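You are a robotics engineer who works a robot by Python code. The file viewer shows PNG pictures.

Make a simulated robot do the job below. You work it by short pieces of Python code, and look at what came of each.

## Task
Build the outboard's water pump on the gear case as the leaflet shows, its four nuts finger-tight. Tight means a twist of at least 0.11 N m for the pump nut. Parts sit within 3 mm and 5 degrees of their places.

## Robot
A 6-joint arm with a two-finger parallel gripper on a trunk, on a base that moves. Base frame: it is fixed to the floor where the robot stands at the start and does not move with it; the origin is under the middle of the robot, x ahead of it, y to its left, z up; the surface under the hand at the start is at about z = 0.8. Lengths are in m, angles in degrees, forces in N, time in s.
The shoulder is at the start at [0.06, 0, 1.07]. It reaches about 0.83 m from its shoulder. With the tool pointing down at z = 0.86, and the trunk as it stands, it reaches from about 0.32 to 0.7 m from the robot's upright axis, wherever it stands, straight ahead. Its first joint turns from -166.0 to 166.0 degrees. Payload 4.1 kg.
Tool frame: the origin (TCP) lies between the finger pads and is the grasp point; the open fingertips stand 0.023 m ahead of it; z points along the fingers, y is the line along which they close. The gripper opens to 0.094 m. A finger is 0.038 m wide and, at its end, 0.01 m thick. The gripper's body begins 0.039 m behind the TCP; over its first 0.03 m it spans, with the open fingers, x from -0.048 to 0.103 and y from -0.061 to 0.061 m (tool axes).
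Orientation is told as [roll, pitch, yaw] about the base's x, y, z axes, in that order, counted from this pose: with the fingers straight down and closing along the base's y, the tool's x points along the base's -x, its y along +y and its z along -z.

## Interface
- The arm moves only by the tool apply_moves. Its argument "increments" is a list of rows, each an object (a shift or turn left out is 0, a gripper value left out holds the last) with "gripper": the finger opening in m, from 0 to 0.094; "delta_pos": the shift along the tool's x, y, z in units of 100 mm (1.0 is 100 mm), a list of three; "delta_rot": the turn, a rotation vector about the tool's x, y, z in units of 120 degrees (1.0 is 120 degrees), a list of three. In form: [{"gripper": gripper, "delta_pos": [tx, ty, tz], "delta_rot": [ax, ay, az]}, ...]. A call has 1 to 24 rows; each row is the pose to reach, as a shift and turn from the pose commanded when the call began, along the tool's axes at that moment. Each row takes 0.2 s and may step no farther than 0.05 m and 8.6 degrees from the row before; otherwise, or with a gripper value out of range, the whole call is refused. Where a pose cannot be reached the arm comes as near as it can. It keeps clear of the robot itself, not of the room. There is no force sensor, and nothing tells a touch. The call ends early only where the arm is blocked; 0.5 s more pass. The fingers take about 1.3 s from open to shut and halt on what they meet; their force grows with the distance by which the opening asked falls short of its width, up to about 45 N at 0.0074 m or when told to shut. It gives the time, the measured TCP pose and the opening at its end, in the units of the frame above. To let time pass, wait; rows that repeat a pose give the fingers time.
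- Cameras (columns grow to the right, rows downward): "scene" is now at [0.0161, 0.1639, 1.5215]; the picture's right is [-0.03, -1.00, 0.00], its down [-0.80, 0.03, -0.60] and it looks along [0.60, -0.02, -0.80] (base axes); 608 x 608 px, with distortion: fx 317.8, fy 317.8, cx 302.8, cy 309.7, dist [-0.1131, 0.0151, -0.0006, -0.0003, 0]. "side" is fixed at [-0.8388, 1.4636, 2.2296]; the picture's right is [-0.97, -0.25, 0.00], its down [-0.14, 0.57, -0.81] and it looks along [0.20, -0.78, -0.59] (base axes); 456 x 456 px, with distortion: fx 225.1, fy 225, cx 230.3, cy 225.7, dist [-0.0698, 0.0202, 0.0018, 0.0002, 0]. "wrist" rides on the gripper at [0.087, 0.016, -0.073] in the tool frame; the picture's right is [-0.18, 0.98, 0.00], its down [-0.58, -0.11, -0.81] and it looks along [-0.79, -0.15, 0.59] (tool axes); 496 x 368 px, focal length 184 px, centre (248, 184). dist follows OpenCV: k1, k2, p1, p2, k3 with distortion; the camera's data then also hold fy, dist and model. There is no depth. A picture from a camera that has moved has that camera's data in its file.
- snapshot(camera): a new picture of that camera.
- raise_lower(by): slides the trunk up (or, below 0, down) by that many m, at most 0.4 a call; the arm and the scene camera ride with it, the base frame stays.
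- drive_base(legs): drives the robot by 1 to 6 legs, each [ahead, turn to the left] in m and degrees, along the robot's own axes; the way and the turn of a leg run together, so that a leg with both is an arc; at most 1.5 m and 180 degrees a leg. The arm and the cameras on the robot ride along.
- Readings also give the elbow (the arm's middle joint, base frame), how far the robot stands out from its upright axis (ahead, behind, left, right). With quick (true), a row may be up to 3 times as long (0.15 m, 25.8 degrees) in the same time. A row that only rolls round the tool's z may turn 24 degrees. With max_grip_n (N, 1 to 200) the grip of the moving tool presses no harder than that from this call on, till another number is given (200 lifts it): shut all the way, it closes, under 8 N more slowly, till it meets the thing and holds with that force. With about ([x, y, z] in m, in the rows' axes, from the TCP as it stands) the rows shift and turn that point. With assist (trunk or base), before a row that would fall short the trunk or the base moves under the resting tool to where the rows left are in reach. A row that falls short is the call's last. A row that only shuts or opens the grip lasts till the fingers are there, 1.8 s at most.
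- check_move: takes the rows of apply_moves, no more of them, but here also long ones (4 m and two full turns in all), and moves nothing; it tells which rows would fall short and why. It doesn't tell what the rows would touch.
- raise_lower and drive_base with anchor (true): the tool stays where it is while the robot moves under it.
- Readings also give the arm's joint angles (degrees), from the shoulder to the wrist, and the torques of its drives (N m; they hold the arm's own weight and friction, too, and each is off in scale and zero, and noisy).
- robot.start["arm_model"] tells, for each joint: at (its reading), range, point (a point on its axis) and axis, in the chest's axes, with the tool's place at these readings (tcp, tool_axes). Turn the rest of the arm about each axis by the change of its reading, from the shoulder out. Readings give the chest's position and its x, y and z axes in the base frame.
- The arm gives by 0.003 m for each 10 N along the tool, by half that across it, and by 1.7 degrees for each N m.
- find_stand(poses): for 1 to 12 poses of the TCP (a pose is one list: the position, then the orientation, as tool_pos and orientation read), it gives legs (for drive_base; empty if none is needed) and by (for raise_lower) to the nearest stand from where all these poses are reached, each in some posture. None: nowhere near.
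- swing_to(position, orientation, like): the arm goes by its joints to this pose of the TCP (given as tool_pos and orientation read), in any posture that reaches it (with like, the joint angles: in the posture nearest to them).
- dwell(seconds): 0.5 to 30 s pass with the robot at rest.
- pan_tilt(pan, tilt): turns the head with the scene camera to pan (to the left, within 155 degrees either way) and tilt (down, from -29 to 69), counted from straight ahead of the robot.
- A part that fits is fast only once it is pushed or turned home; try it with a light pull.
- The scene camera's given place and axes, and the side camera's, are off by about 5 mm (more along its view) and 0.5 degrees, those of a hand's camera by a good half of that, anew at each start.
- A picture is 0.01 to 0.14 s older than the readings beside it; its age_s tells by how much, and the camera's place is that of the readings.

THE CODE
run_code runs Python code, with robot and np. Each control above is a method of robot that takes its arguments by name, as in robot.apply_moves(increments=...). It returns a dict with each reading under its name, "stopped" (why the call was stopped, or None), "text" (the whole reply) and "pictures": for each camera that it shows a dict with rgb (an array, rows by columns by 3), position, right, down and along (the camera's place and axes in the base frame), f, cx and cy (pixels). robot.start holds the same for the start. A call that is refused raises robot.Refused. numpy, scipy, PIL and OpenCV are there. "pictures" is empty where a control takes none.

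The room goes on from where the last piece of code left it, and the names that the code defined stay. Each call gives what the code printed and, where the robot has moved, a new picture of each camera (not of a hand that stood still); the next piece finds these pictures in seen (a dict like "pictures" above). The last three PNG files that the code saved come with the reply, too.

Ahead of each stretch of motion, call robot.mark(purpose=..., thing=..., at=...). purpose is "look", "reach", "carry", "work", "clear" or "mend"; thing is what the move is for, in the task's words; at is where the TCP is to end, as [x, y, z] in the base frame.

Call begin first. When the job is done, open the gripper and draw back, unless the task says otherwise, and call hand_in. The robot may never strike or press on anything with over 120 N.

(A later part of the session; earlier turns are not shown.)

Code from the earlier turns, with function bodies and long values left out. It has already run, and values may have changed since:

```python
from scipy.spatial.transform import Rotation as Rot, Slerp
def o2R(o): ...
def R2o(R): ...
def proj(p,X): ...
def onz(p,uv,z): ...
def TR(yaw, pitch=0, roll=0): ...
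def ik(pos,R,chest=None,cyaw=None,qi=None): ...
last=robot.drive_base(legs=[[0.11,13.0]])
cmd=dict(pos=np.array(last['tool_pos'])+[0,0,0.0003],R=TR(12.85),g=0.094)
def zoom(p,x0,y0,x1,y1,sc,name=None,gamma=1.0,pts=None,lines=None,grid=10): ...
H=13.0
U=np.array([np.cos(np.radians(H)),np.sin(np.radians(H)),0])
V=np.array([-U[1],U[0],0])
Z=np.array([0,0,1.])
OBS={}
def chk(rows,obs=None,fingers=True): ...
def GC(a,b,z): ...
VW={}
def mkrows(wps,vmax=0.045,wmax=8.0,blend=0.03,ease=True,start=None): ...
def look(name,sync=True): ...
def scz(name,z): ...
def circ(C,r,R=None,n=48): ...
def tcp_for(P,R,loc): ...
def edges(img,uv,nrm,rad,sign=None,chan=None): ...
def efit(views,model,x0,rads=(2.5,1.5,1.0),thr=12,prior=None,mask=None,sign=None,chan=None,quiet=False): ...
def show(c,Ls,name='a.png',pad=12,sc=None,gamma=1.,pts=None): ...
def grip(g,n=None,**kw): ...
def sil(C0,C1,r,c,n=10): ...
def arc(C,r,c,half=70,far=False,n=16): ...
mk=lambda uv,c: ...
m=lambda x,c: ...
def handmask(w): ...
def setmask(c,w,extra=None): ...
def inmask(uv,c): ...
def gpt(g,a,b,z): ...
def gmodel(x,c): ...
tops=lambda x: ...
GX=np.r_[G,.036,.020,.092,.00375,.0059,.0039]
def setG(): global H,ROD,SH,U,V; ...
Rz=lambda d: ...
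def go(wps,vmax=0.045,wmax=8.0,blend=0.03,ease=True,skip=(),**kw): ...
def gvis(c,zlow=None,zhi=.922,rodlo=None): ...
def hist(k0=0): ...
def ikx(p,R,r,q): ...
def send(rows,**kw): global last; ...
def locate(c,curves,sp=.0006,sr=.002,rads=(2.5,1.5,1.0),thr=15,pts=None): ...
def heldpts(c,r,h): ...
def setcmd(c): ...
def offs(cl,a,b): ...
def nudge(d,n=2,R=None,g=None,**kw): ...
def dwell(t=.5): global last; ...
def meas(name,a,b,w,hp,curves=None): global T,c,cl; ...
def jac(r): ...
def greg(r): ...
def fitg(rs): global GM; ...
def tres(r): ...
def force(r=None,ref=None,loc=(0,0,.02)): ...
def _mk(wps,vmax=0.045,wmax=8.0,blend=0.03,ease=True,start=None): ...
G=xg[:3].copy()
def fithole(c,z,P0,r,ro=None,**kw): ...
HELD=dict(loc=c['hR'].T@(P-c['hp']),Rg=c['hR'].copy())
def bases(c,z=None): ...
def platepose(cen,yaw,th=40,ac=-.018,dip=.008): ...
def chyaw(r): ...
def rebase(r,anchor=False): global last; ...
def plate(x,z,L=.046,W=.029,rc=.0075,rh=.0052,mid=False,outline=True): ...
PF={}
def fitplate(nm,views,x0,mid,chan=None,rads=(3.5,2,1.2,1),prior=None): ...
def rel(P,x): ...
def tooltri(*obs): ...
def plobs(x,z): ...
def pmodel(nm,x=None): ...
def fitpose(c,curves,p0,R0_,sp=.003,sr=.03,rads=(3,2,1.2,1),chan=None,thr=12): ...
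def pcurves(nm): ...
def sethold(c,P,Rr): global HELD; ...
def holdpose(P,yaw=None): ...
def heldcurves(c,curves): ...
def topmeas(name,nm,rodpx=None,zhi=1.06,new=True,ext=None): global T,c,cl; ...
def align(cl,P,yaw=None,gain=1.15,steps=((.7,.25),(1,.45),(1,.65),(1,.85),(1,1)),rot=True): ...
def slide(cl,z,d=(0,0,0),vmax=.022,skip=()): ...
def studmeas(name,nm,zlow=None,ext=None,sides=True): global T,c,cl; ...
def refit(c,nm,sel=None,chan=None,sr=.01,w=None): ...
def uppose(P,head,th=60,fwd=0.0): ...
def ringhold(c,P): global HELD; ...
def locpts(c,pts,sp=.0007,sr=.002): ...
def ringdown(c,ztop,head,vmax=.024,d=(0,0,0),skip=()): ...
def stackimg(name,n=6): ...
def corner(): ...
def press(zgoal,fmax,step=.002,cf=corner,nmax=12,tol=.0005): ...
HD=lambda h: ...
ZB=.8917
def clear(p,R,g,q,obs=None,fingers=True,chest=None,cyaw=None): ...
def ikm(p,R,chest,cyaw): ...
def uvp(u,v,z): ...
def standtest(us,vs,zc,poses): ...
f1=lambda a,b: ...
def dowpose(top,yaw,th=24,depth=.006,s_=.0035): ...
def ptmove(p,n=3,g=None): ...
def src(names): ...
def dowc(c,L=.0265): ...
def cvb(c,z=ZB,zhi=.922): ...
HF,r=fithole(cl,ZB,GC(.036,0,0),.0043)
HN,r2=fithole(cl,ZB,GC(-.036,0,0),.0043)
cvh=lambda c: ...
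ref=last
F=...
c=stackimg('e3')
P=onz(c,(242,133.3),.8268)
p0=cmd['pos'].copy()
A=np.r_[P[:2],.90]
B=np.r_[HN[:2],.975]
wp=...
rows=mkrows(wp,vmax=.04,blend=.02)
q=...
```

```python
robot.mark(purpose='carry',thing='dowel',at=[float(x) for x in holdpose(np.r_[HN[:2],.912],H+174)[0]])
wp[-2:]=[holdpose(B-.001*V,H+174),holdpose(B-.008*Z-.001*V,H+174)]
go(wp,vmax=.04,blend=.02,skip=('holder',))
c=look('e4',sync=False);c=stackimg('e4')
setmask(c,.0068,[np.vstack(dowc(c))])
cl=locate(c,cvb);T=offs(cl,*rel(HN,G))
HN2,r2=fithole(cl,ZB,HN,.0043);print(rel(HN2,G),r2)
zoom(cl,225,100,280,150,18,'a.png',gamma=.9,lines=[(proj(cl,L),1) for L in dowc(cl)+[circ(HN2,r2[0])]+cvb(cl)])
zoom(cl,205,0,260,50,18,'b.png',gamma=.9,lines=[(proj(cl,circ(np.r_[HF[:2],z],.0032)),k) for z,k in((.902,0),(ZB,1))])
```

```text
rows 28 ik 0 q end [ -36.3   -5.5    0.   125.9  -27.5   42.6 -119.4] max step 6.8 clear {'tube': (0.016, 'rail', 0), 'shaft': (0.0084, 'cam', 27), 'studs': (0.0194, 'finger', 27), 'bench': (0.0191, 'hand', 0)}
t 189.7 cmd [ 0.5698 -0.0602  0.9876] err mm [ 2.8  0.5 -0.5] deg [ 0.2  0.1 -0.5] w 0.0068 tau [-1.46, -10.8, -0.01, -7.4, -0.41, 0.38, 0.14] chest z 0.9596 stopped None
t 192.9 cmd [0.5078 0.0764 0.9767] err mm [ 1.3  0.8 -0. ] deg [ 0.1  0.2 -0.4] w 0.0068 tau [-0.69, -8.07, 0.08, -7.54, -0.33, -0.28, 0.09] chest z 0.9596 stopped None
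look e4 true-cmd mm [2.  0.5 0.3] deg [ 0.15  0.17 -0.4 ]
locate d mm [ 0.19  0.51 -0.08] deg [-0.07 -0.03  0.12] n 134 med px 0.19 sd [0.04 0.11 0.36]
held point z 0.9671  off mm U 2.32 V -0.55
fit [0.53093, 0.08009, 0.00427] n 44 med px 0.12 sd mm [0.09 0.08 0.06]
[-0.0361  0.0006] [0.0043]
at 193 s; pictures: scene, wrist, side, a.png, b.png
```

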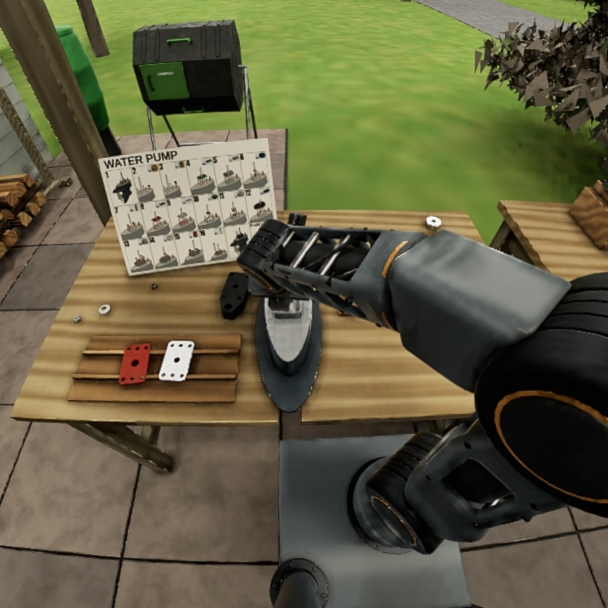

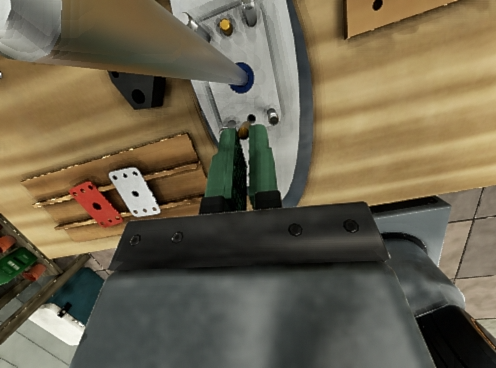

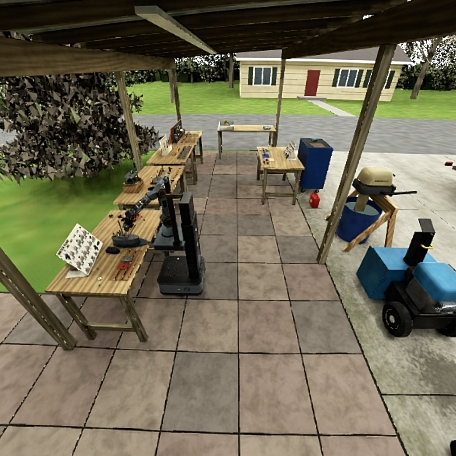

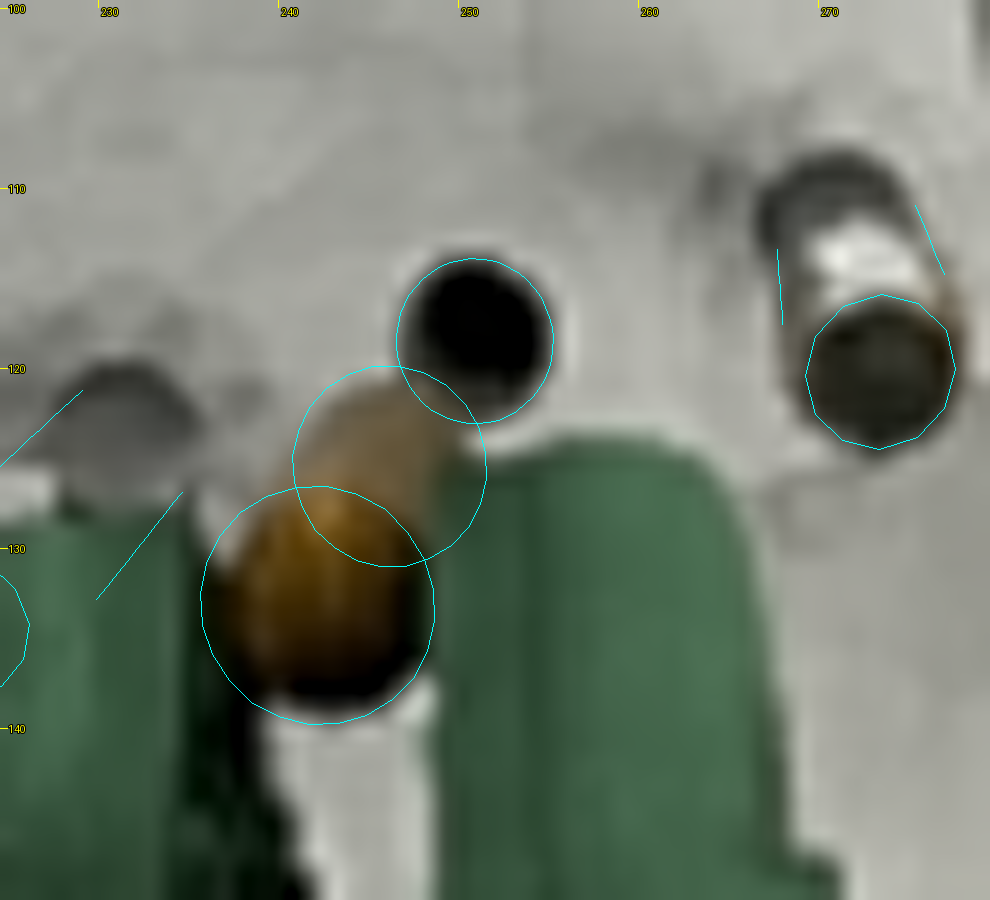

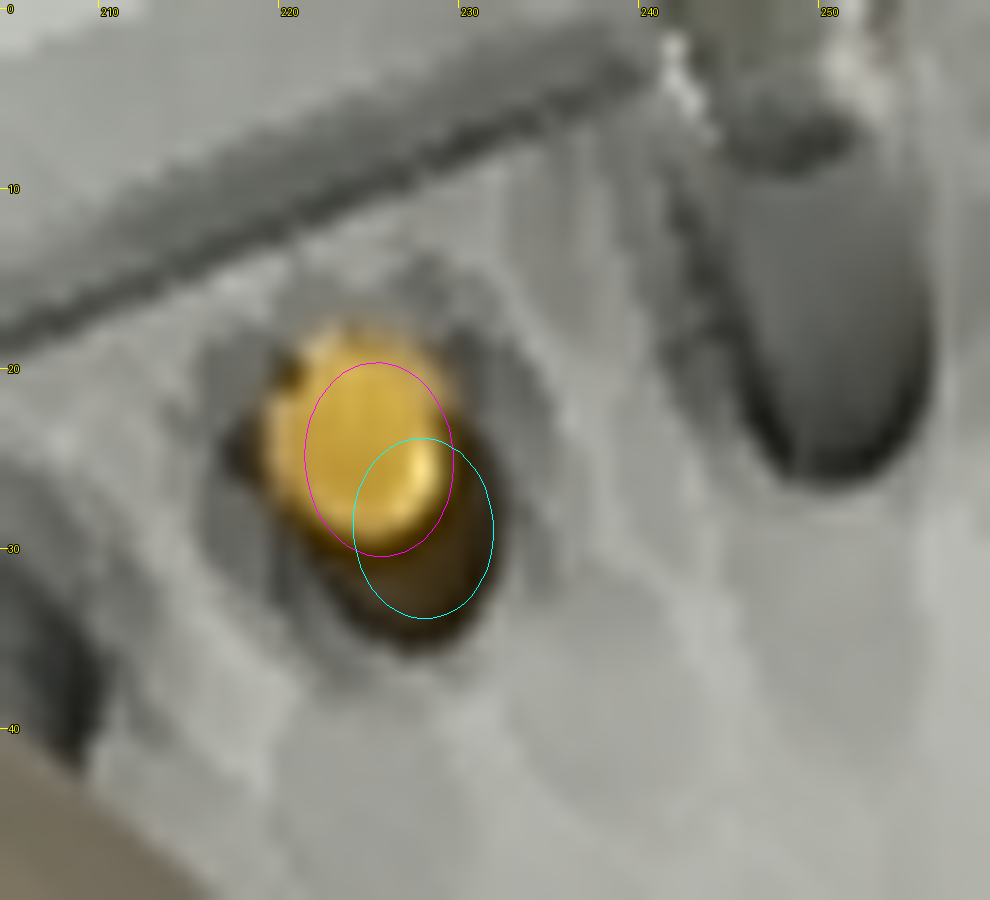

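```python
ref0=last;HN=(HN+2*HN2)/3
align(cl,np.r_[HN[:2],.9235],yaw=H+174,gain=1.0,steps=((.7,.08),(1,.2),(1,.4),(1,.62),(1,.82),(1,.95),(1,1)))
F=force(ref=ref0)
c=look('e5',sync=False);c=stackimg('e5')
setmask(c,.0068,[np.vstack(dowc(c))])
cl=locate(c,cvb);T=offs(cl,*rel(HN,G))
zoom(cl,195,85,300,165,9,'a.png',gamma=.9,lines=[(proj(cl,L),1) for L in dowc(cl)+cvb(cl)]+[(proj(cl,circ(HN,.0043)),0)])
zoom(cl,225,100,280,150,18,'b.png',gamma=.9)
```

```text
t 194.8 cmd [0.5078 0.0774 0.9332] err mm [-1.4  0.4  0.5] deg [ 0.2  0.2 -0. ] w 0.0068 tau [-0.61, -8.21, -0.09, -7.39, -0.21, -0.15, 0.04] chest z 0.9596 stopped None
force U,V,Z [ 0.3  0.2 -0.1] tau res [ 0.08  0.54 -0.29  0.1   0.1  -0.05]
look e5 true-cmd mm [-0.3 -0.3  0.9] deg [ 0.22  0.28 -0.09]
locate d mm [0.4  0.16 0.32] deg [-0.09  0.09  0.02] n 98 med px 0.18 sd [0.06 0.08 0.3 ]
held point z 0.9247  off mm U 0.01 V -0.04
at 195 s; pictures: scene, wrist, side, a.png, b.png
```

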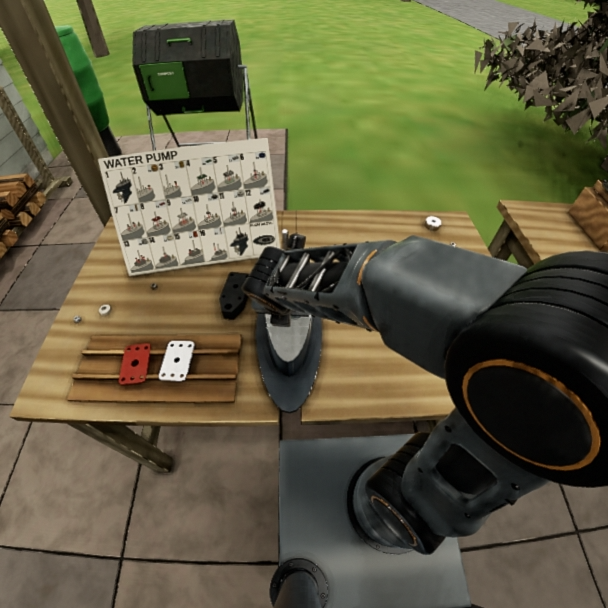

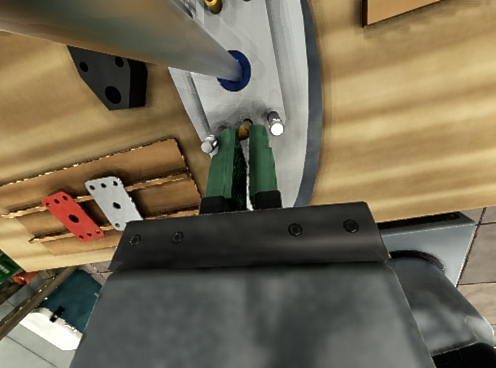

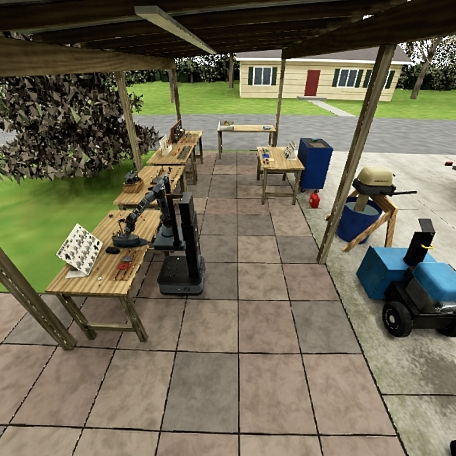

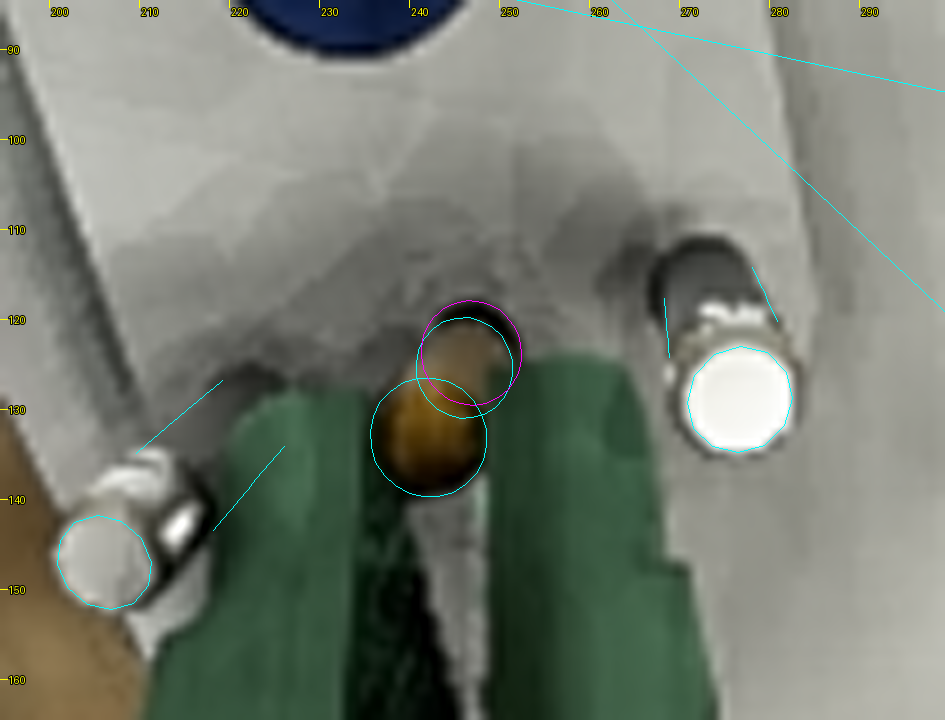

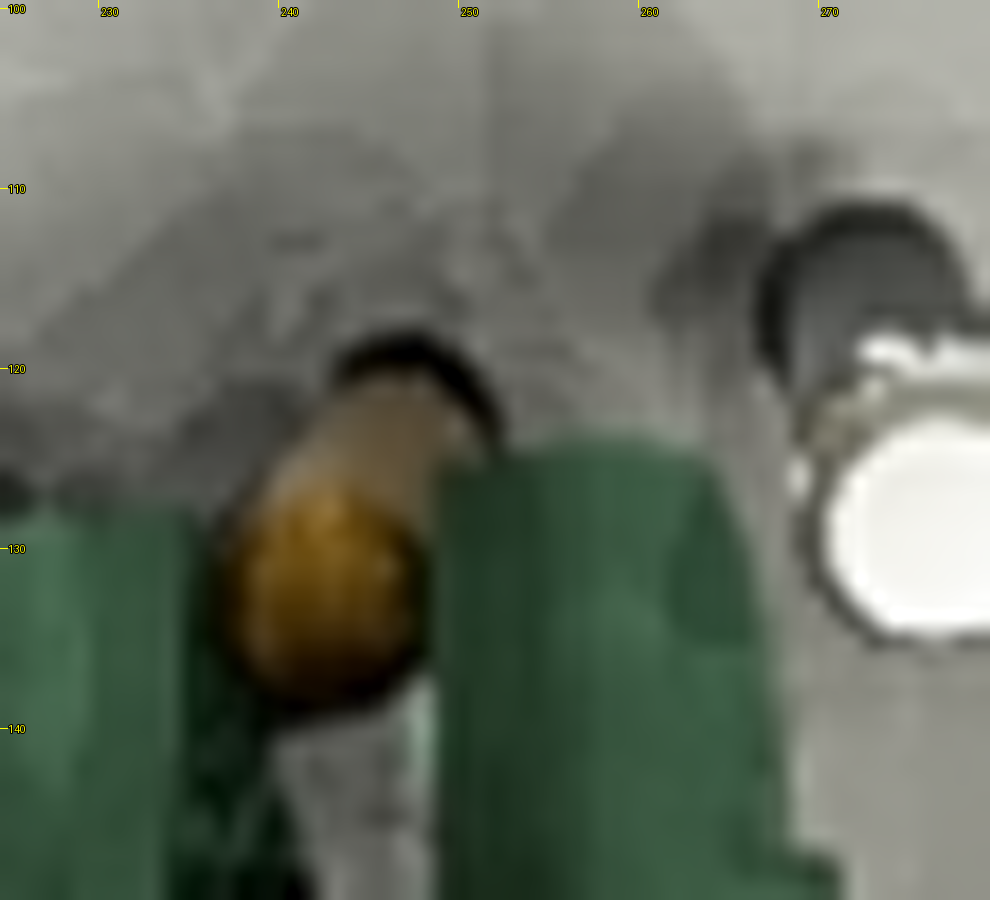

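```python
ref=last
align(cl,np.r_[HN[:2]+.0002*U[:2],.9105],gain=1.0,rot=False,steps=((1,.12),(1,.28),(1,.45),(1,.65),(1,.85),(1,1)))
F=force(ref=ref)
htop=lambda:np.array(last['tool_pos'])+o2R(last['orientation'])@HELD['loc']
print(htop())
if F[2]<3:
    for i in range(3):
        nudge(-.0025*Z,n=2);F=force(ref=ref);print('   top',htop())
        if F[2]>3: break
c=look('e6',sync=False);c=stackimg('e6')
setmask(c,.0068,[np.vstack(dowc(c))])
cl=locate(c,cvb);T=offs(cl,*rel(HN,G))
zoom(cl,195,85,300,165,9,'a.png',gamma=.9,lines=[(proj(cl,L),1) for L in dowc(cl)]+[(proj(cl,circ(HN,.0043)),0)])
```

```text
t 196.2 cmd [0.5081 0.0774 0.9203] err mm [ 0.4 -0.4 -0.5] deg [ 0.2  0.3 -0. ] w 0.0068 tau [-1.05, -8.99, 0.12, -6.77, -0.32, -0.18, 0.1] chest z 0.9596 stopped None
force U,V,Z [ 0.6 -0.4 -0.3] tau res [-0.44 -0.46  0.44 -0.12 -0.05  0.06]
[0.5315 0.0798 0.91  ]
t 196.9 cmd [0.5081 0.0774 0.9178] err mm [-0.4 -1.2 -1. ] deg [0.3 0.2 0. ] w 0.0068 tau [-0.84, -8.96, -0.13, -6.76, -0.47, -0.46, 0.12] chest z 0.9597 stopped None
force U,V,Z [-1.9 -1.   1.4] tau res [-0.23 -0.37  0.42 -0.27 -0.33  0.08]
   top [0.5307 0.079  0.9071]
t 197.6 cmd [0.5081 0.0774 0.9153] err mm [-0.2 -1.7 -0.9] deg [ 0.3  0.4 -0.3] w 0.0068 tau [-1.51, -8.72, 0.03, -6.82, -0.41, -0.23, 0.14] chest z 0.9596 stopped None
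force U,V,Z [ 0.7 -0.9 -0.4] tau res [-0.9  -0.08  0.32 -0.21 -0.1   0.1 ]
   top [0.5308 0.0784 0.9046]
t 198.2 cmd [0.5081 0.0774 0.9128] err mm [ 0.  -0.1 -1.9] deg [ 0.4  0.2 -0.1] w 0.0068 tau [-1.67, -6.41, -0.08, -5.22, -0.07, -0.29, 0.1] chest z 0.9597 stopped None
force U,V,Z [ 0.1 -2.   5.9] tau res [-1.06  2.26  1.92  0.13 -0.17  0.06]
   top [0.5311 0.0801 0.9012]
look e6 true-cmd mm [-0.2 -0.9 -1.1] deg [ 0.35  0.16 -0.19]
locate d mm [0.27 0.57 1.92] deg [0.01 0.08 0.03] n 80 med px 0.23 sd [0.07 0.08 0.21]
held point z 0.9039  off mm U 0.22 V -0.38
at 198 s; pictures: scene, wrist, side, a.png
```

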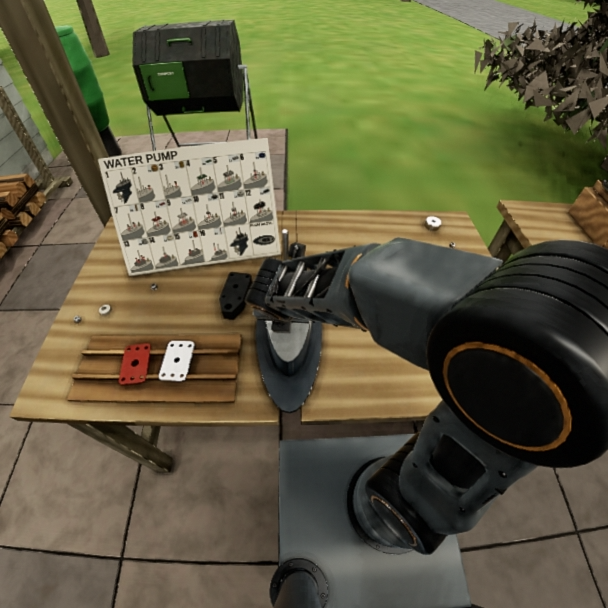

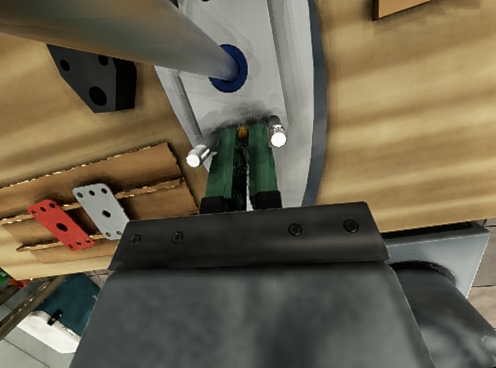

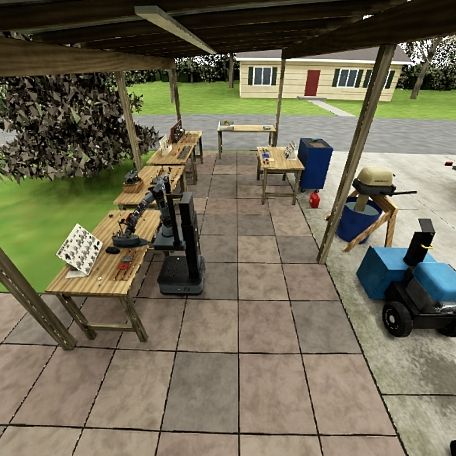

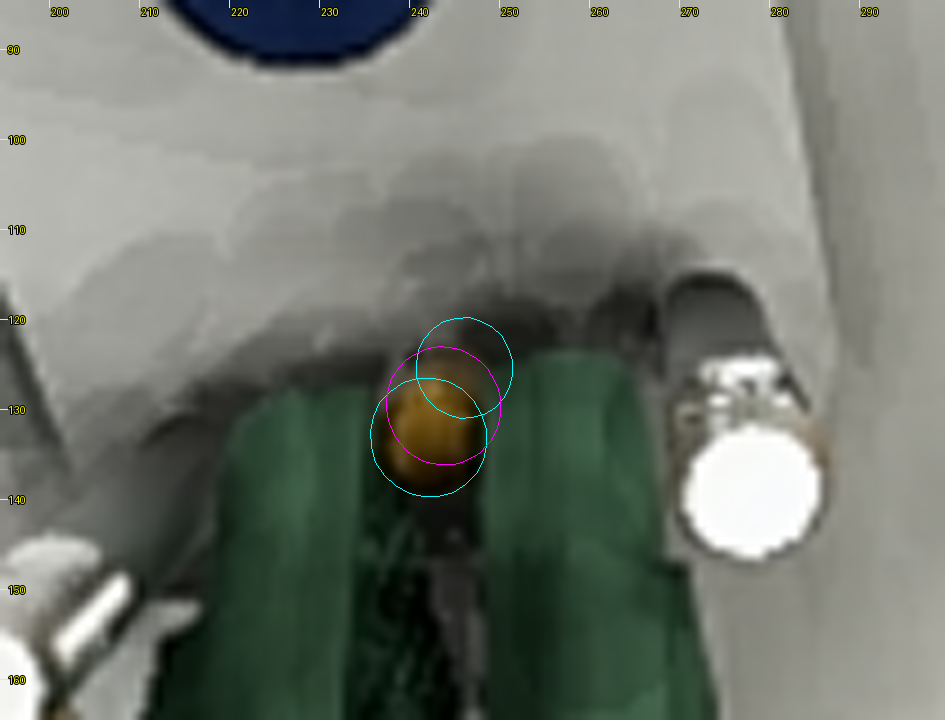

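```python
robot.mark(purpose='work',thing='dowel',at=[float(x) for x in cmd['pos']-.003*Z])
nudge(-.004*Z,n=3);F=force(ref=ref);print('   top',htop())
c=look('e7',sync=False);c=stackimg('e7')
setmask(c,.0068,[np.vstack(dowc(c))])
cl=locate(c,cvb,sp=.002);T=offs(cl,*rel(HN,G))
cl6=locate(VW['e6']['cal'],cvb,sp=.002);offs(cl6,*rel(HN,G))
zoom(cl,195,85,300,165,9,'a.png',gamma=.9,lines=[(proj(cl,L),1) for L in dowc(cl)]+[(proj(cl,circ(HN,.0043)),0)])
```

```text
t 199.0 cmd [0.5081 0.0774 0.9088] err mm [-0.4 -0.2  1.8] deg [ 0.7 -0.5  0.1] w 0.0068 tau [-0.33, -3.4, -0.01, -3.18, 0.21, 0.21, 0.16] chest z 0.9598 stopped None
force U,V,Z [-1.6  0.2 13.1] tau res [0.28 5.22 3.94 0.41 0.33 0.12]
   top [0.5308 0.0801 0.9011]
look e7 true-cmd mm [-0.1 -0.8  4.3] deg [ 0.64 -0.43 -0.02]
locate d mm [-0.22  0.3   0.51] deg [-0.04  0.01  0.03] n 82 med px 0.18 sd [0.07 0.08 0.22]
held point z 0.9041  off mm U -0.10 V -0.32
locate d mm [0.29 0.56 2.13] deg [-0.01  0.08  0.04] n 80 med px 0.21 sd [0.07 0.08 0.22]
held point z 0.9041  off mm U 0.23 V -0.39
at 199 s; pictures: scene, wrist, side, a.png
```

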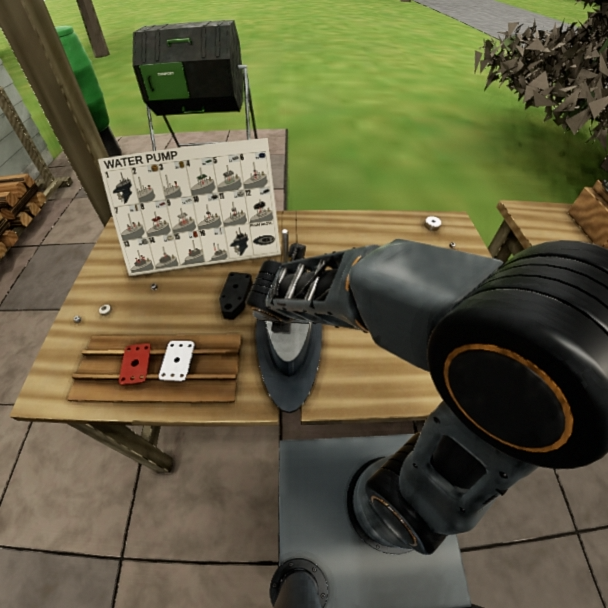

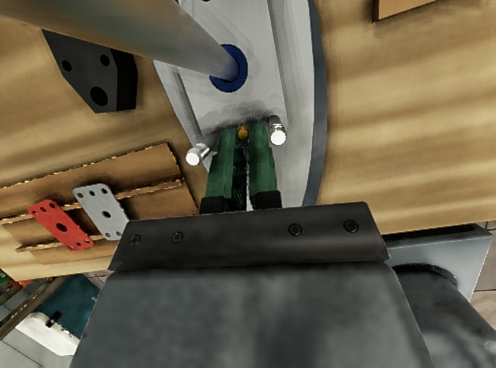

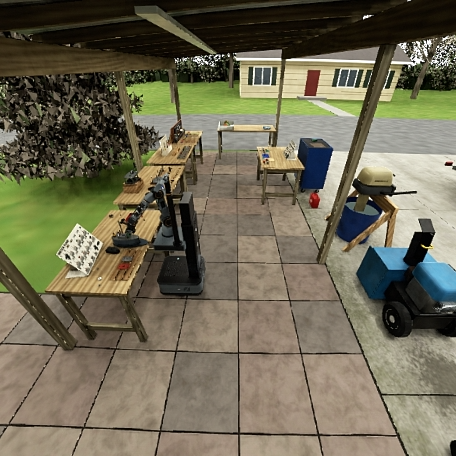

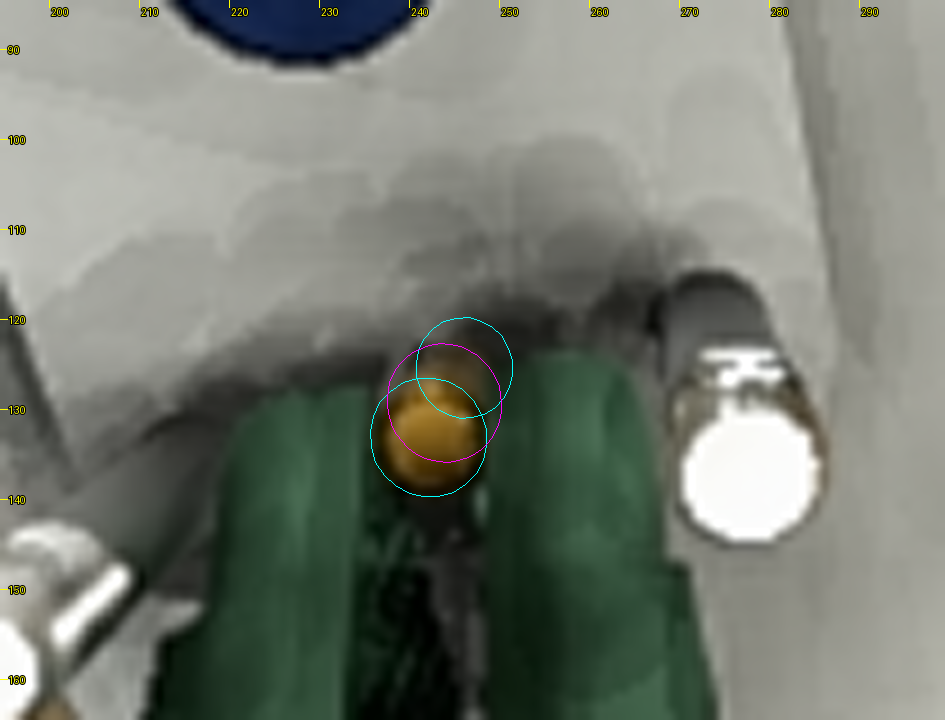

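```python
DT=.904
OBS['pins']=(np.vstack([np.linspace([*h[:2],ZB],[*h[:2],DT-.004],4) for h in(HF,HN)]),.004)
x=PF['red'];pr,Rr=platepose([x[0],x[1],.817],np.degrees(x[2]),42,-.0135,.007)
def roll(R,a): return R@Rot.from_euler('z',a,degrees=True).as_matrix()
for a in(90,-90): print(a,(roll(TR(H,35),a)[:,0]@V))
p0=cl['hp'].copy()
Rm=roll(TR(H,33),90 if roll(TR(H,35),90)[:,0]@V<0 else -90);sg=90 if roll(TR(H,35),90)[:,0]@V<0 else -90
wp=[(p0+.02*Z-.001*U,None,.0098),(p0+.05*Z-.004*U-.002*V,None,.0098),(p0+.085*Z-.03*U-.004*V,None,.0098),(GC(-.12,.07,1.0),roll(TR(H,30),sg*1.45),.072),(GC(-.135,.17,.975),roll(TR(H+2,35),sg*.85),.072),(GC(-.135,.27,.93),roll(TR(17,40),sg*.3),.072),(pr+.045*Z-.004*U,Rr,.072),(pr+.03*Z,Rr,.072)]
st=dict(cmd,pos=p0)
rows=mkrows(wp,vmax=.045,blend=.02,start=st);print(chk(rows,{k:v for k,v in OBS.items() if k not in('pins',)}))
q=np.array(last['joint angles'])
for i,(p,R,g) in enumerate(rows):
    q,e=ik(p,R,qi=q);print(i,q,g,{k:v for k,v in clear(p,R,g,q).items() if v[0]<.02})
print(rel(pr,G),{k:v for k,v in clear(pr,Rr,.072,ik(pr,Rr,qi=q)[0]).items() if v[0]<.03})
```

```text
90 1.0
-90 -1.0
rows 28 ik 0 q end [-73.5  39.    0.   88.9 -55.3  48.4 104. ] max step 11.0 clear {'shaft': (0.003, 'cam', 0), 'studs': (0.0004, 'finger', 0), 'deck': (0.0234, 'finger', 0), 'red': (0.0225, 'finger', 27), 'wear': (0.0256, 'finger', 27), 'stack': (0.0137, 'finger', 0), 'bench': (0.04, 'hand', 27)}
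False
0 [ -36.4   -0.5    0.   130.4  -33.7   34.4 -111.7] 0.0098 {'shaft': (0.003, 'cam'), 'studs': (0.0004, 'finger'), 'stack': (0.0137, 'finger'), 'pins': (0.0086, 'finger')}
1 [ -36.5   -4.1    0.   128.6  -29.9   39.  -116.3] 0.0098 {'shaft': (0.0054, 'cam'), 'studs': (0.0036, 'finger')}
2 [ -38.8  -10.4    0.   128.2  -27.1   45.8 -118.6] 0.0098 {}
3 [ -41.3  -11.4    0.   127.8  -27.1   47.5 -110.2] 0.072 {}
4 [-43.7 -10.9   0.  127.4 -27.9  47.7 -99.6] 0.072 {}
5 [-46.1 -10.3   0.  126.9 -28.9  47.9 -89. ] 0.072 {}
6 [-48.5  -9.6   0.  126.4 -30.   48.1 -78.2] 0.072 {}
7 [-50.9  -8.8   0.  125.7 -31.2  48.5 -67.3] 0.072 {}
8 [-53.3  -7.6   0.  124.8 -32.5  48.8 -56.5] 0.072 {}
9 [-55.3  -5.7   0.  123.8 -34.   48.5 -45.5] 0.072 {}
10 [-57.3  -3.6   0.  122.5 -35.6  48.3 -34.6] 0.072 {}
11 [-59.1  -1.5   0.  121.1 -37.2  48.3 -23.7] 0.072 {}
12 [-60.9   0.8   0.  119.6 -38.8  48.4 -13. ] 0.072 {}
13 [-62.7   3.1   0.  117.8 -40.3  48.9  -2.4] 0.072 {}
14 [-64.3   5.6   0.  115.9 -41.7  49.5   7.9] 0.072 {}
15 [-65.7   8.2   0.  113.8 -43.   49.5  18.1] 0.072 {}
16 [-66.8  11.1   0.  111.8 -44.5  49.1  28.2] 0.072 {}
17 [-67.8  14.1   0.  109.5 -46.   49.   38.2] 0.072 {}
18 [-68.8  17.1   0.  107.  -47.4  49.1  48.1] 0.072 {}
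19 [-69.8  20.2   0.  104.3 -48.7  49.4  57.8] 0.072 {}
20 [-70.8  23.3   0.  101.3 -49.8  50.   67.2] 0.072 {}
21 [-71.7  26.8   0.   98.2 -50.9  50.2  76.7] 0.072 {}
22 [-72.5  30.6   0.   95.1 -52.1  49.8  86.3] 0.072 {}
23 [-73.4  34.5   0.   91.5 -53.3  49.6  95.8] 0.072 {}
24 [-73.9  37.    0.   89.3 -53.9  49.6 101.4] 0.072 {}
25 [-73.7  38.3   0.   88.9 -54.7  49.  103.3] 0.072 {}
26 [-73.6  38.8   0.   88.9 -55.2  48.6 103.8] 0.072 {}
27 [-73.5  39.    0.   88.9 -55.3  48.4 104. ] 0.072 {}
[-0.1352  0.3296] {'red': (0.0065, 'finger'), 'wear': (0.0099, 'finger'), 'bench': (0.01, 'hand')}
at 199 s; pictures: none, as the robot has not moved
```

```python
robot.mark(purpose='clear',thing='dowel',at=[float(x) for x in p0+.08*Z])
nudge(.006*Z,n=1);grip(.0098);F=force(ref=ref)
c=look('e8',sync='pos');p0=cmd['pos'].copy()
robot.mark(purpose='reach',thing='red gasket',at=[float(x) for x in pr])
wp[:3]=[(p0+.02*Z-.002*U,None,.0098),(p0+.05*Z-.006*U-.002*V,None,.0098),(p0+.085*Z-.03*U-.004*V,None,.0098)]
rows=mkrows(wp,vmax=.045,blend=.02)
rows=[(p0+.005*Z-.0005*U,cmd['R'].copy(),.0098)]+rows
assert chk(rows,{k:v for k,v in OBS.items() if k not in('pins','studs')})
send(rows)
c=look('r1',sync='pos');c=stackimg('r1')
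x=PF['red'];setmask(c,.072)
P,Rp=fitpose(c,pcurves('red'),[x[0],x[1],x[3]],Rz(np.degrees(x[2])),sr=.01);print(P,Rot.from_matrix(Rp).as_euler('xyz',degrees=True))
show(c,[P+L@Rp.T for L in pcurves('red')],'a.png',pad=30)
```

```text
t 199.6 cmd [0.5081 0.0774 0.9148] err mm [-0.7 -2.4 -1.3] deg [ 0.3  0.1 -0.2] w 0.0068 tau [-0.44, -8.97, 0.13, -6.95, -0.25, 0.02, 0.08] chest z 0.9594 stopped None
t 200.3 cmd [0.5081 0.0774 0.9148] err mm [-0.8 -2.7 -1.3] deg [ 0.3  0.1 -0.2] w 0.0093 tau [-1.4, -9.61, -0.11, -7.02, -0.31, -0.32, 0.11] chest z 0.9596 stopped None
force U,V,Z [ 1.1 -1.1 -1.4] tau res [-0.79 -1.02  0.13 -0.11 -0.19  0.07]
look e8 true-cmd mm [-0.7 -2.8 -1.4] deg [ 0.34  0.12 -0.17]
rows 29 ik 0 q end [-73.6  38.9   0.   89.  -55.3  48.5 104. ] max step 11.0 clear {'shaft': (0.0053, 'cam', 0), 'deck': (0.015, 'finger', 0), 'red': (0.0225, 'finger', 28), 'wear': (0.0256, 'finger', 28), 'stack': (0.0064, 'finger', 0), 'bench': (0.04, 'hand', 28)}
t 204.0 cmd [0.4055 0.2028 0.9806] err mm [-0.5  1.5 -0.6] deg [ 0.4  0.1 -0.2] w 0.072 tau [-1.39, -10.12, 0.13, -7.62, -0.64, 0.08, 0.11] chest z 0.9596 stopped None
t 207.0 cmd [0.3623 0.3795 0.8698] err mm [-0.9  1.7  0.3] deg [-0.2  0.1 -0.2] w 0.072 tau [-0.8, -18.96, 0.05, -7.08, -0.67, 0.16, 0.14] chest z 0.9596 stopped None
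look r1 true-cmd mm [-1.2  1.6  0. ] deg [-0.13  0.13 -0.2 ]
fit [-0.00097, 0.00019, 0.00109, -0.00595, 0.00134, -0.01069] n 174 med px 0.23 sd mm [0.19 0.08 0.08 1.94 1.35 1.61]
[0.3752 0.3847 0.8196] [-0.2952  0.187  19.3728]
show a.png origin 137 27 sc 4
at 207 s; pictures: scene, wrist, side, a.png
```

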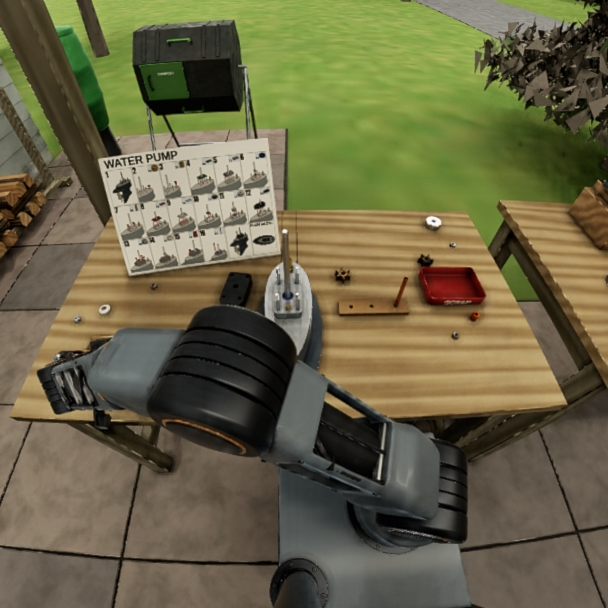

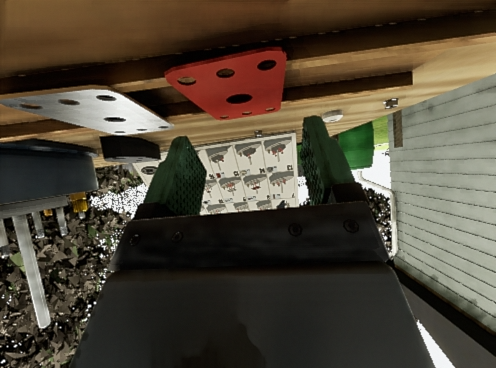

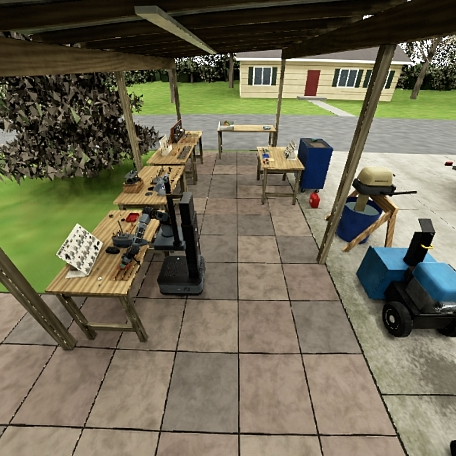

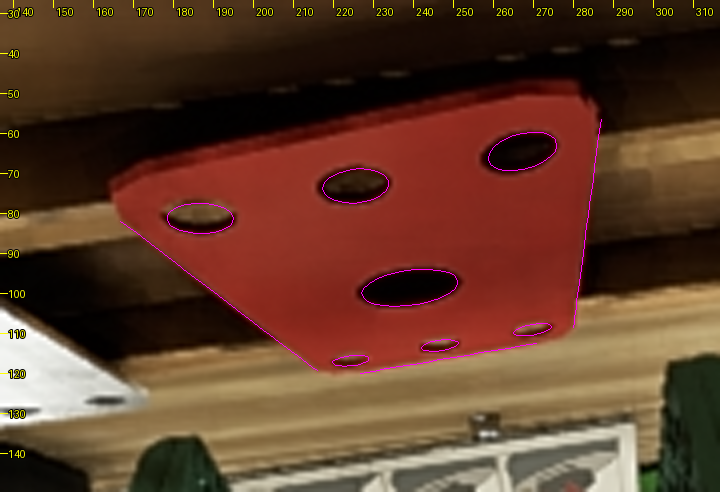

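```python
zoom(c,0,170,110,240,9,'b.png',gamma=.8,pts=proj(c,[np.r_[HF[:2],DT],np.r_[HN[:2],DT]]))
yw=Rot.from_matrix(Rp).as_euler('xyz',degrees=True)[2]
pr,Rr=platepose([P[0],P[1],.8174],yw,42,-.0130,.007)
ref=last
go([(pr+.012*Z,Rr),(pr,Rr)],vmax=.012,skip=('red',));F=force(ref=ref)
if abs(F[2])<3:
    grip(0,25);F=force(ref=ref)
c=look('r2',sync='pos');c=stackimg('r2');setmask(c,last['gripper_width'])
P2,Rp2=fitpose(c,pcurves('red'),P,Rp,sr=.01);print(P2,Rot.from_matrix(Rp2).as_euler('xyz',degrees=True))
sethold(c,P2,Rp2)
show(c,[P2+L@Rp2.T for L in pcurves('red')],'a.png',pad=30)
```

```text
rows 7 ik 0 q end [-73.7  42.2   0.   89.  -57.7  47.1 108.2] max step 1.4 clear {'wear': (0.0104, 'finger', 6), 'bench': (0.0104, 'hand', 6)}
t 208.6 cmd [0.3618 0.38   0.8402] err mm [2.6 0.8 1.2] deg [-0.   0.1  0.1] w 0.072 tau [-1.03, -18.85, 0.04, -6.91, -0.67, 0.17, 0.18] chest z 0.9596 stopped None
force U,V,Z [ 0.2 -0.2  0.2] tau res [-0.23  0.51 -0.04 -0.02 -0.03  0.04]
t 210.3 cmd [0.3618 0.38   0.8402] err mm [2.4 0.5 1. ] deg [0.1 0.  0.1] w 0.0573 tau [-0.74, -19.38, 0.1, -6.38, -0.56, 0.21, 0.12] chest z 0.9596 stopped None
force U,V,Z [0.2 0.4 0.5] tau res [ 0.06 -0.05  0.49  0.09  0.01 -0.02]
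look r2 true-cmd mm [1.5 0.5 1.7] deg [0.16 0.09 0.1 ]
fit [0.00115, 0.00059, 0.00038, 0.0158, -0.00378, -0.0055] n 147 med px 0.25 sd mm [0.51 0.16 0.07 2.11 1.16 2.87]
[0.3764 0.3853 0.8199] [ 0.4883 -0.3156 19.0568]
held [0.0042 0.0001 0.0257] [ 179.94  -41.64 -179.45]
show a.png origin 148 91 sc 5
at 210 s; pictures: scene, wrist, side, b.png, a.png
```

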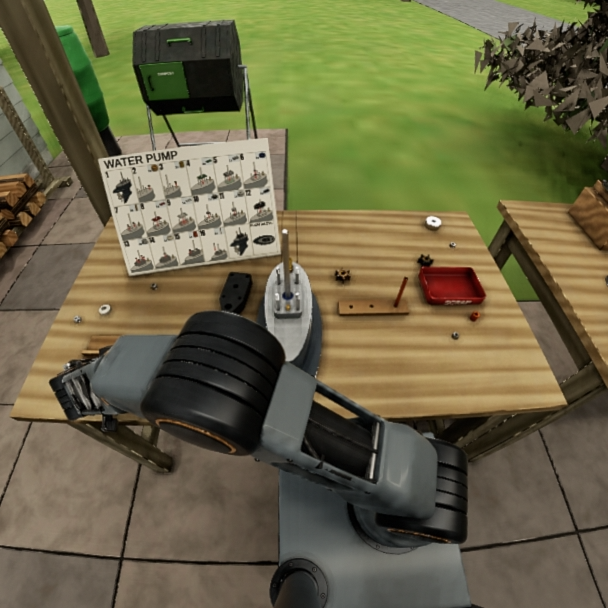

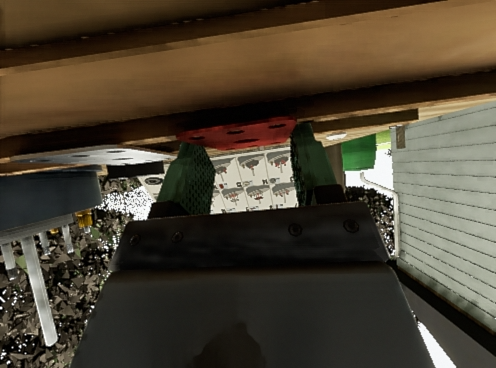

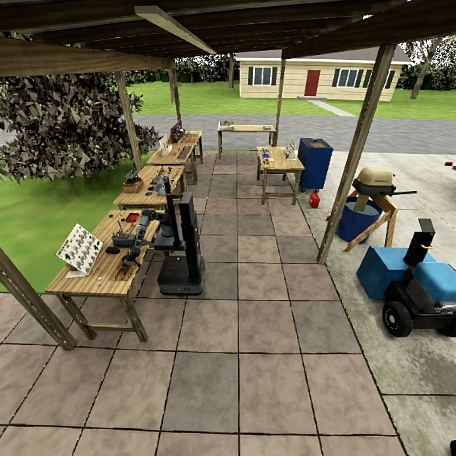

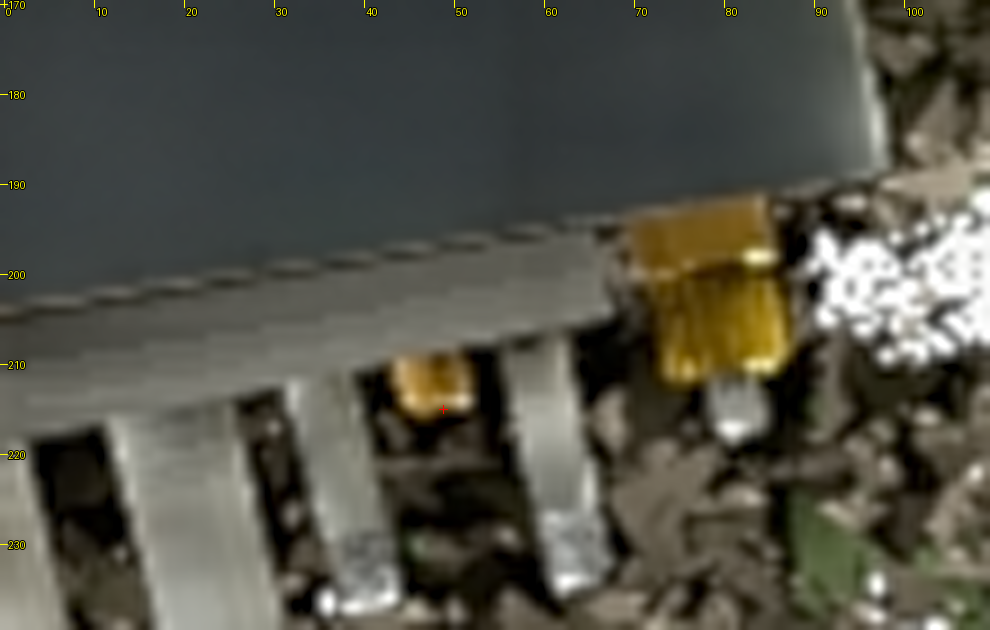

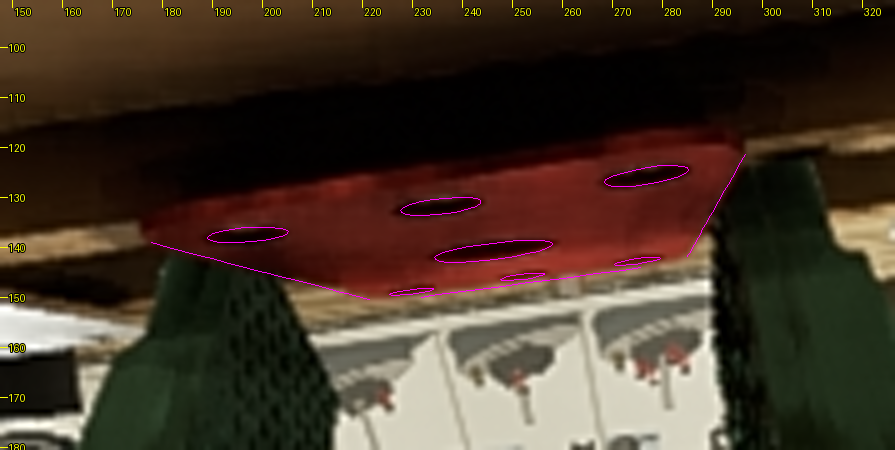

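```python
del OBS['red']
for z in(1.07,1.0,.945,.91,.898,.8945):
    p,R=holdpose(GC(0,0,z));q,e=ik(p,R,qi=[-35,20,0,110,-40,20,70]);print(z,q,e,{k:v for k,v in clear(p,R,.0573,q).items() if v[0]<.012})
p0=cmd['pos'].copy()
wp=[(p0+.04*Z,None),holdpose(GC(-.10,.25,.96),H+4),holdpose(GC(-.03,.11,1.07),H+1),holdpose(GC(-.001,.035,1.082)),holdpose(GC(-.001,0,1.08)),holdpose(GC(-.001,0,1.072))]
rows=mkrows(wp,vmax=.04,blend=.02);print(chk(rows))
q=np.array(last['joint angles'])
for i,(p,R,g) in enumerate(rows):
    q,e=ik(p,R,qi=q);print(i,q)
```

```text
1.07 [-33.8 -10.3   0.  114.8 -32.6  44.2  51.3] 0.0 {}
1.0 [-33.8  -7.    0.  123.8 -41.8  34.3  63.2] 0.0 {}
0.945 [-33.8  -2.2   0.  129.2 -54.6  27.5  78. ] 0.0 {'shaft': (0.0025, 'lug')}
0.91 [-33.8   1.8   0.  131.8 -66.6  24.2  91.3] 0.0 {'shaft': (0.0025, 'lug'), 'studs': (0.0044, 'finger'), 'stack': (0.0104, 'finger')}
0.898 [-33.8   3.4   0.  132.5 -71.5  23.4  96.6] 0.0 {'shaft': (0.0025, 'lug'), 'studs': (0.0044, 'finger'), 'stack': (-0.0008, 'finger')}
0.8945 [-33.8   3.9   0.  132.7 -73.   23.2  98.2] 0.0 {'shaft': (0.0026, 'lug'), 'studs': (0.0044, 'finger'), 'stack': (-0.0011, 'finger')}
rows 17 ik 0 q end [-33.9 -10.5   0.  114.6 -32.5  44.5  51.2] max step 5.9 clear {'shaft': (0.0038, 'finger', 16), 'wear': (0.048, 'finger', 0), 'bench': (0.0233, 'hand', 0)}
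True
0 [-73.5  41.    0.   88.7 -56.5  47.9 106.3]
1 [-73.4  38.3   0.   88.7 -54.6  49.3 103.3]
2 [-72.4  33.    0.   91.8 -53.1  50.3 100.6]
3 [-71.   27.5   0.   95.4 -51.8  51.   97.9]
4 [-69.4  22.1   0.   98.2 -50.1  52.1  94.7]
5 [-67.3  17.1   0.  100.6 -48.7  52.8  91.1]
6 [-64.3  12.6   0.  102.9 -47.4  52.7  87.2]
7 [-61.    8.4   0.  104.5 -45.7  52.7  82.6]
8 [-57.4   4.6   0.  105.4 -43.7  52.9  77.6]
9 [-53.5   1.3   0.  105.5 -41.4  53.1  72. ]
10 [-49.2  -1.8   0.  106.  -39.1  52.7  66.4]
11 [-44.   -4.7   0.  108.  -36.9  50.5  61.1]
12 [-38.4  -7.4   0.  110.1 -34.2  48.2  55.2]
13 [-35.2  -9.7   0.  112.4 -32.5  46.4  51.7]
14 [-33.9 -10.6   0.  113.7 -32.   45.4  50.5]
15 [-33.9 -10.6   0.  114.4 -32.4  44.8  51. ]
16 [-33.9 -10.5   0.  114.6 -32.5  44.5  51.2]
at 210 s; pictures: none, as the robot has not moved
```

```python
robot.mark(purpose='carry',thing='red gasket',at=[float(x) for x in holdpose(GC(0,0,.90))[0]])
go(wp,vmax=.04,blend=.02)
c=look('r3',sync=False);c=stackimg('r3')
P3,R3=refit(c,'red')
topmeas('r3','red',new=False)
show(cl,heldcurves(cl,pcurves('red'))+[(L,1) for L in sil(GC(0,0,.93),GC(0,0,1.06),GX[7],cl,14)],'a.png',pad=10)
```

```text
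rows 17 ik 0 q end [-33.9 -10.5   0.  114.6 -32.5  44.5  51.2] max step 5.9 clear {'shaft': (0.0114, 'finger', 12), 'wear': (0.0225, 'finger', 0), 'bench': (0.0233, 'hand', 0)}
t 214.2 cmd [0.5518 0.084  1.094 ] err mm [-0.9  0.2 -2.5] deg [0.3 0.1 0.1] w 0.0573 tau [-1.26, -7.36, -0.04, -8.53, -0.35, -0.39, 0.05] chest z 0.9596 stopped None
look r3 true-cmd mm [-1.  -0.3 -1.9] deg [0.28 0.2  0.06]
fit [-0.00069, 0.0, 6e-05, 0.00057, 0.00192, 0.00395] n 197 med px 0.2 sd mm [0.35 0.11 0.05 1.33 0.92 2.11]
   shift UVZ [-0.68  0.15  0.06] rot [0.03 0.11 0.23]
locate d mm [-0.06 -0.11 -0.  ] deg [-0.06 -0.   -0.  ] n 14 med px 0.21 sd [0.58 0.18 0.6 ]
held point z 1.0701  off mm U -2.16 V -0.06
held rpy [0.26 0.15 0.06]
show a.png origin 168 0 sc 5
at 214 s; pictures: scene, wrist, side, a.png
```

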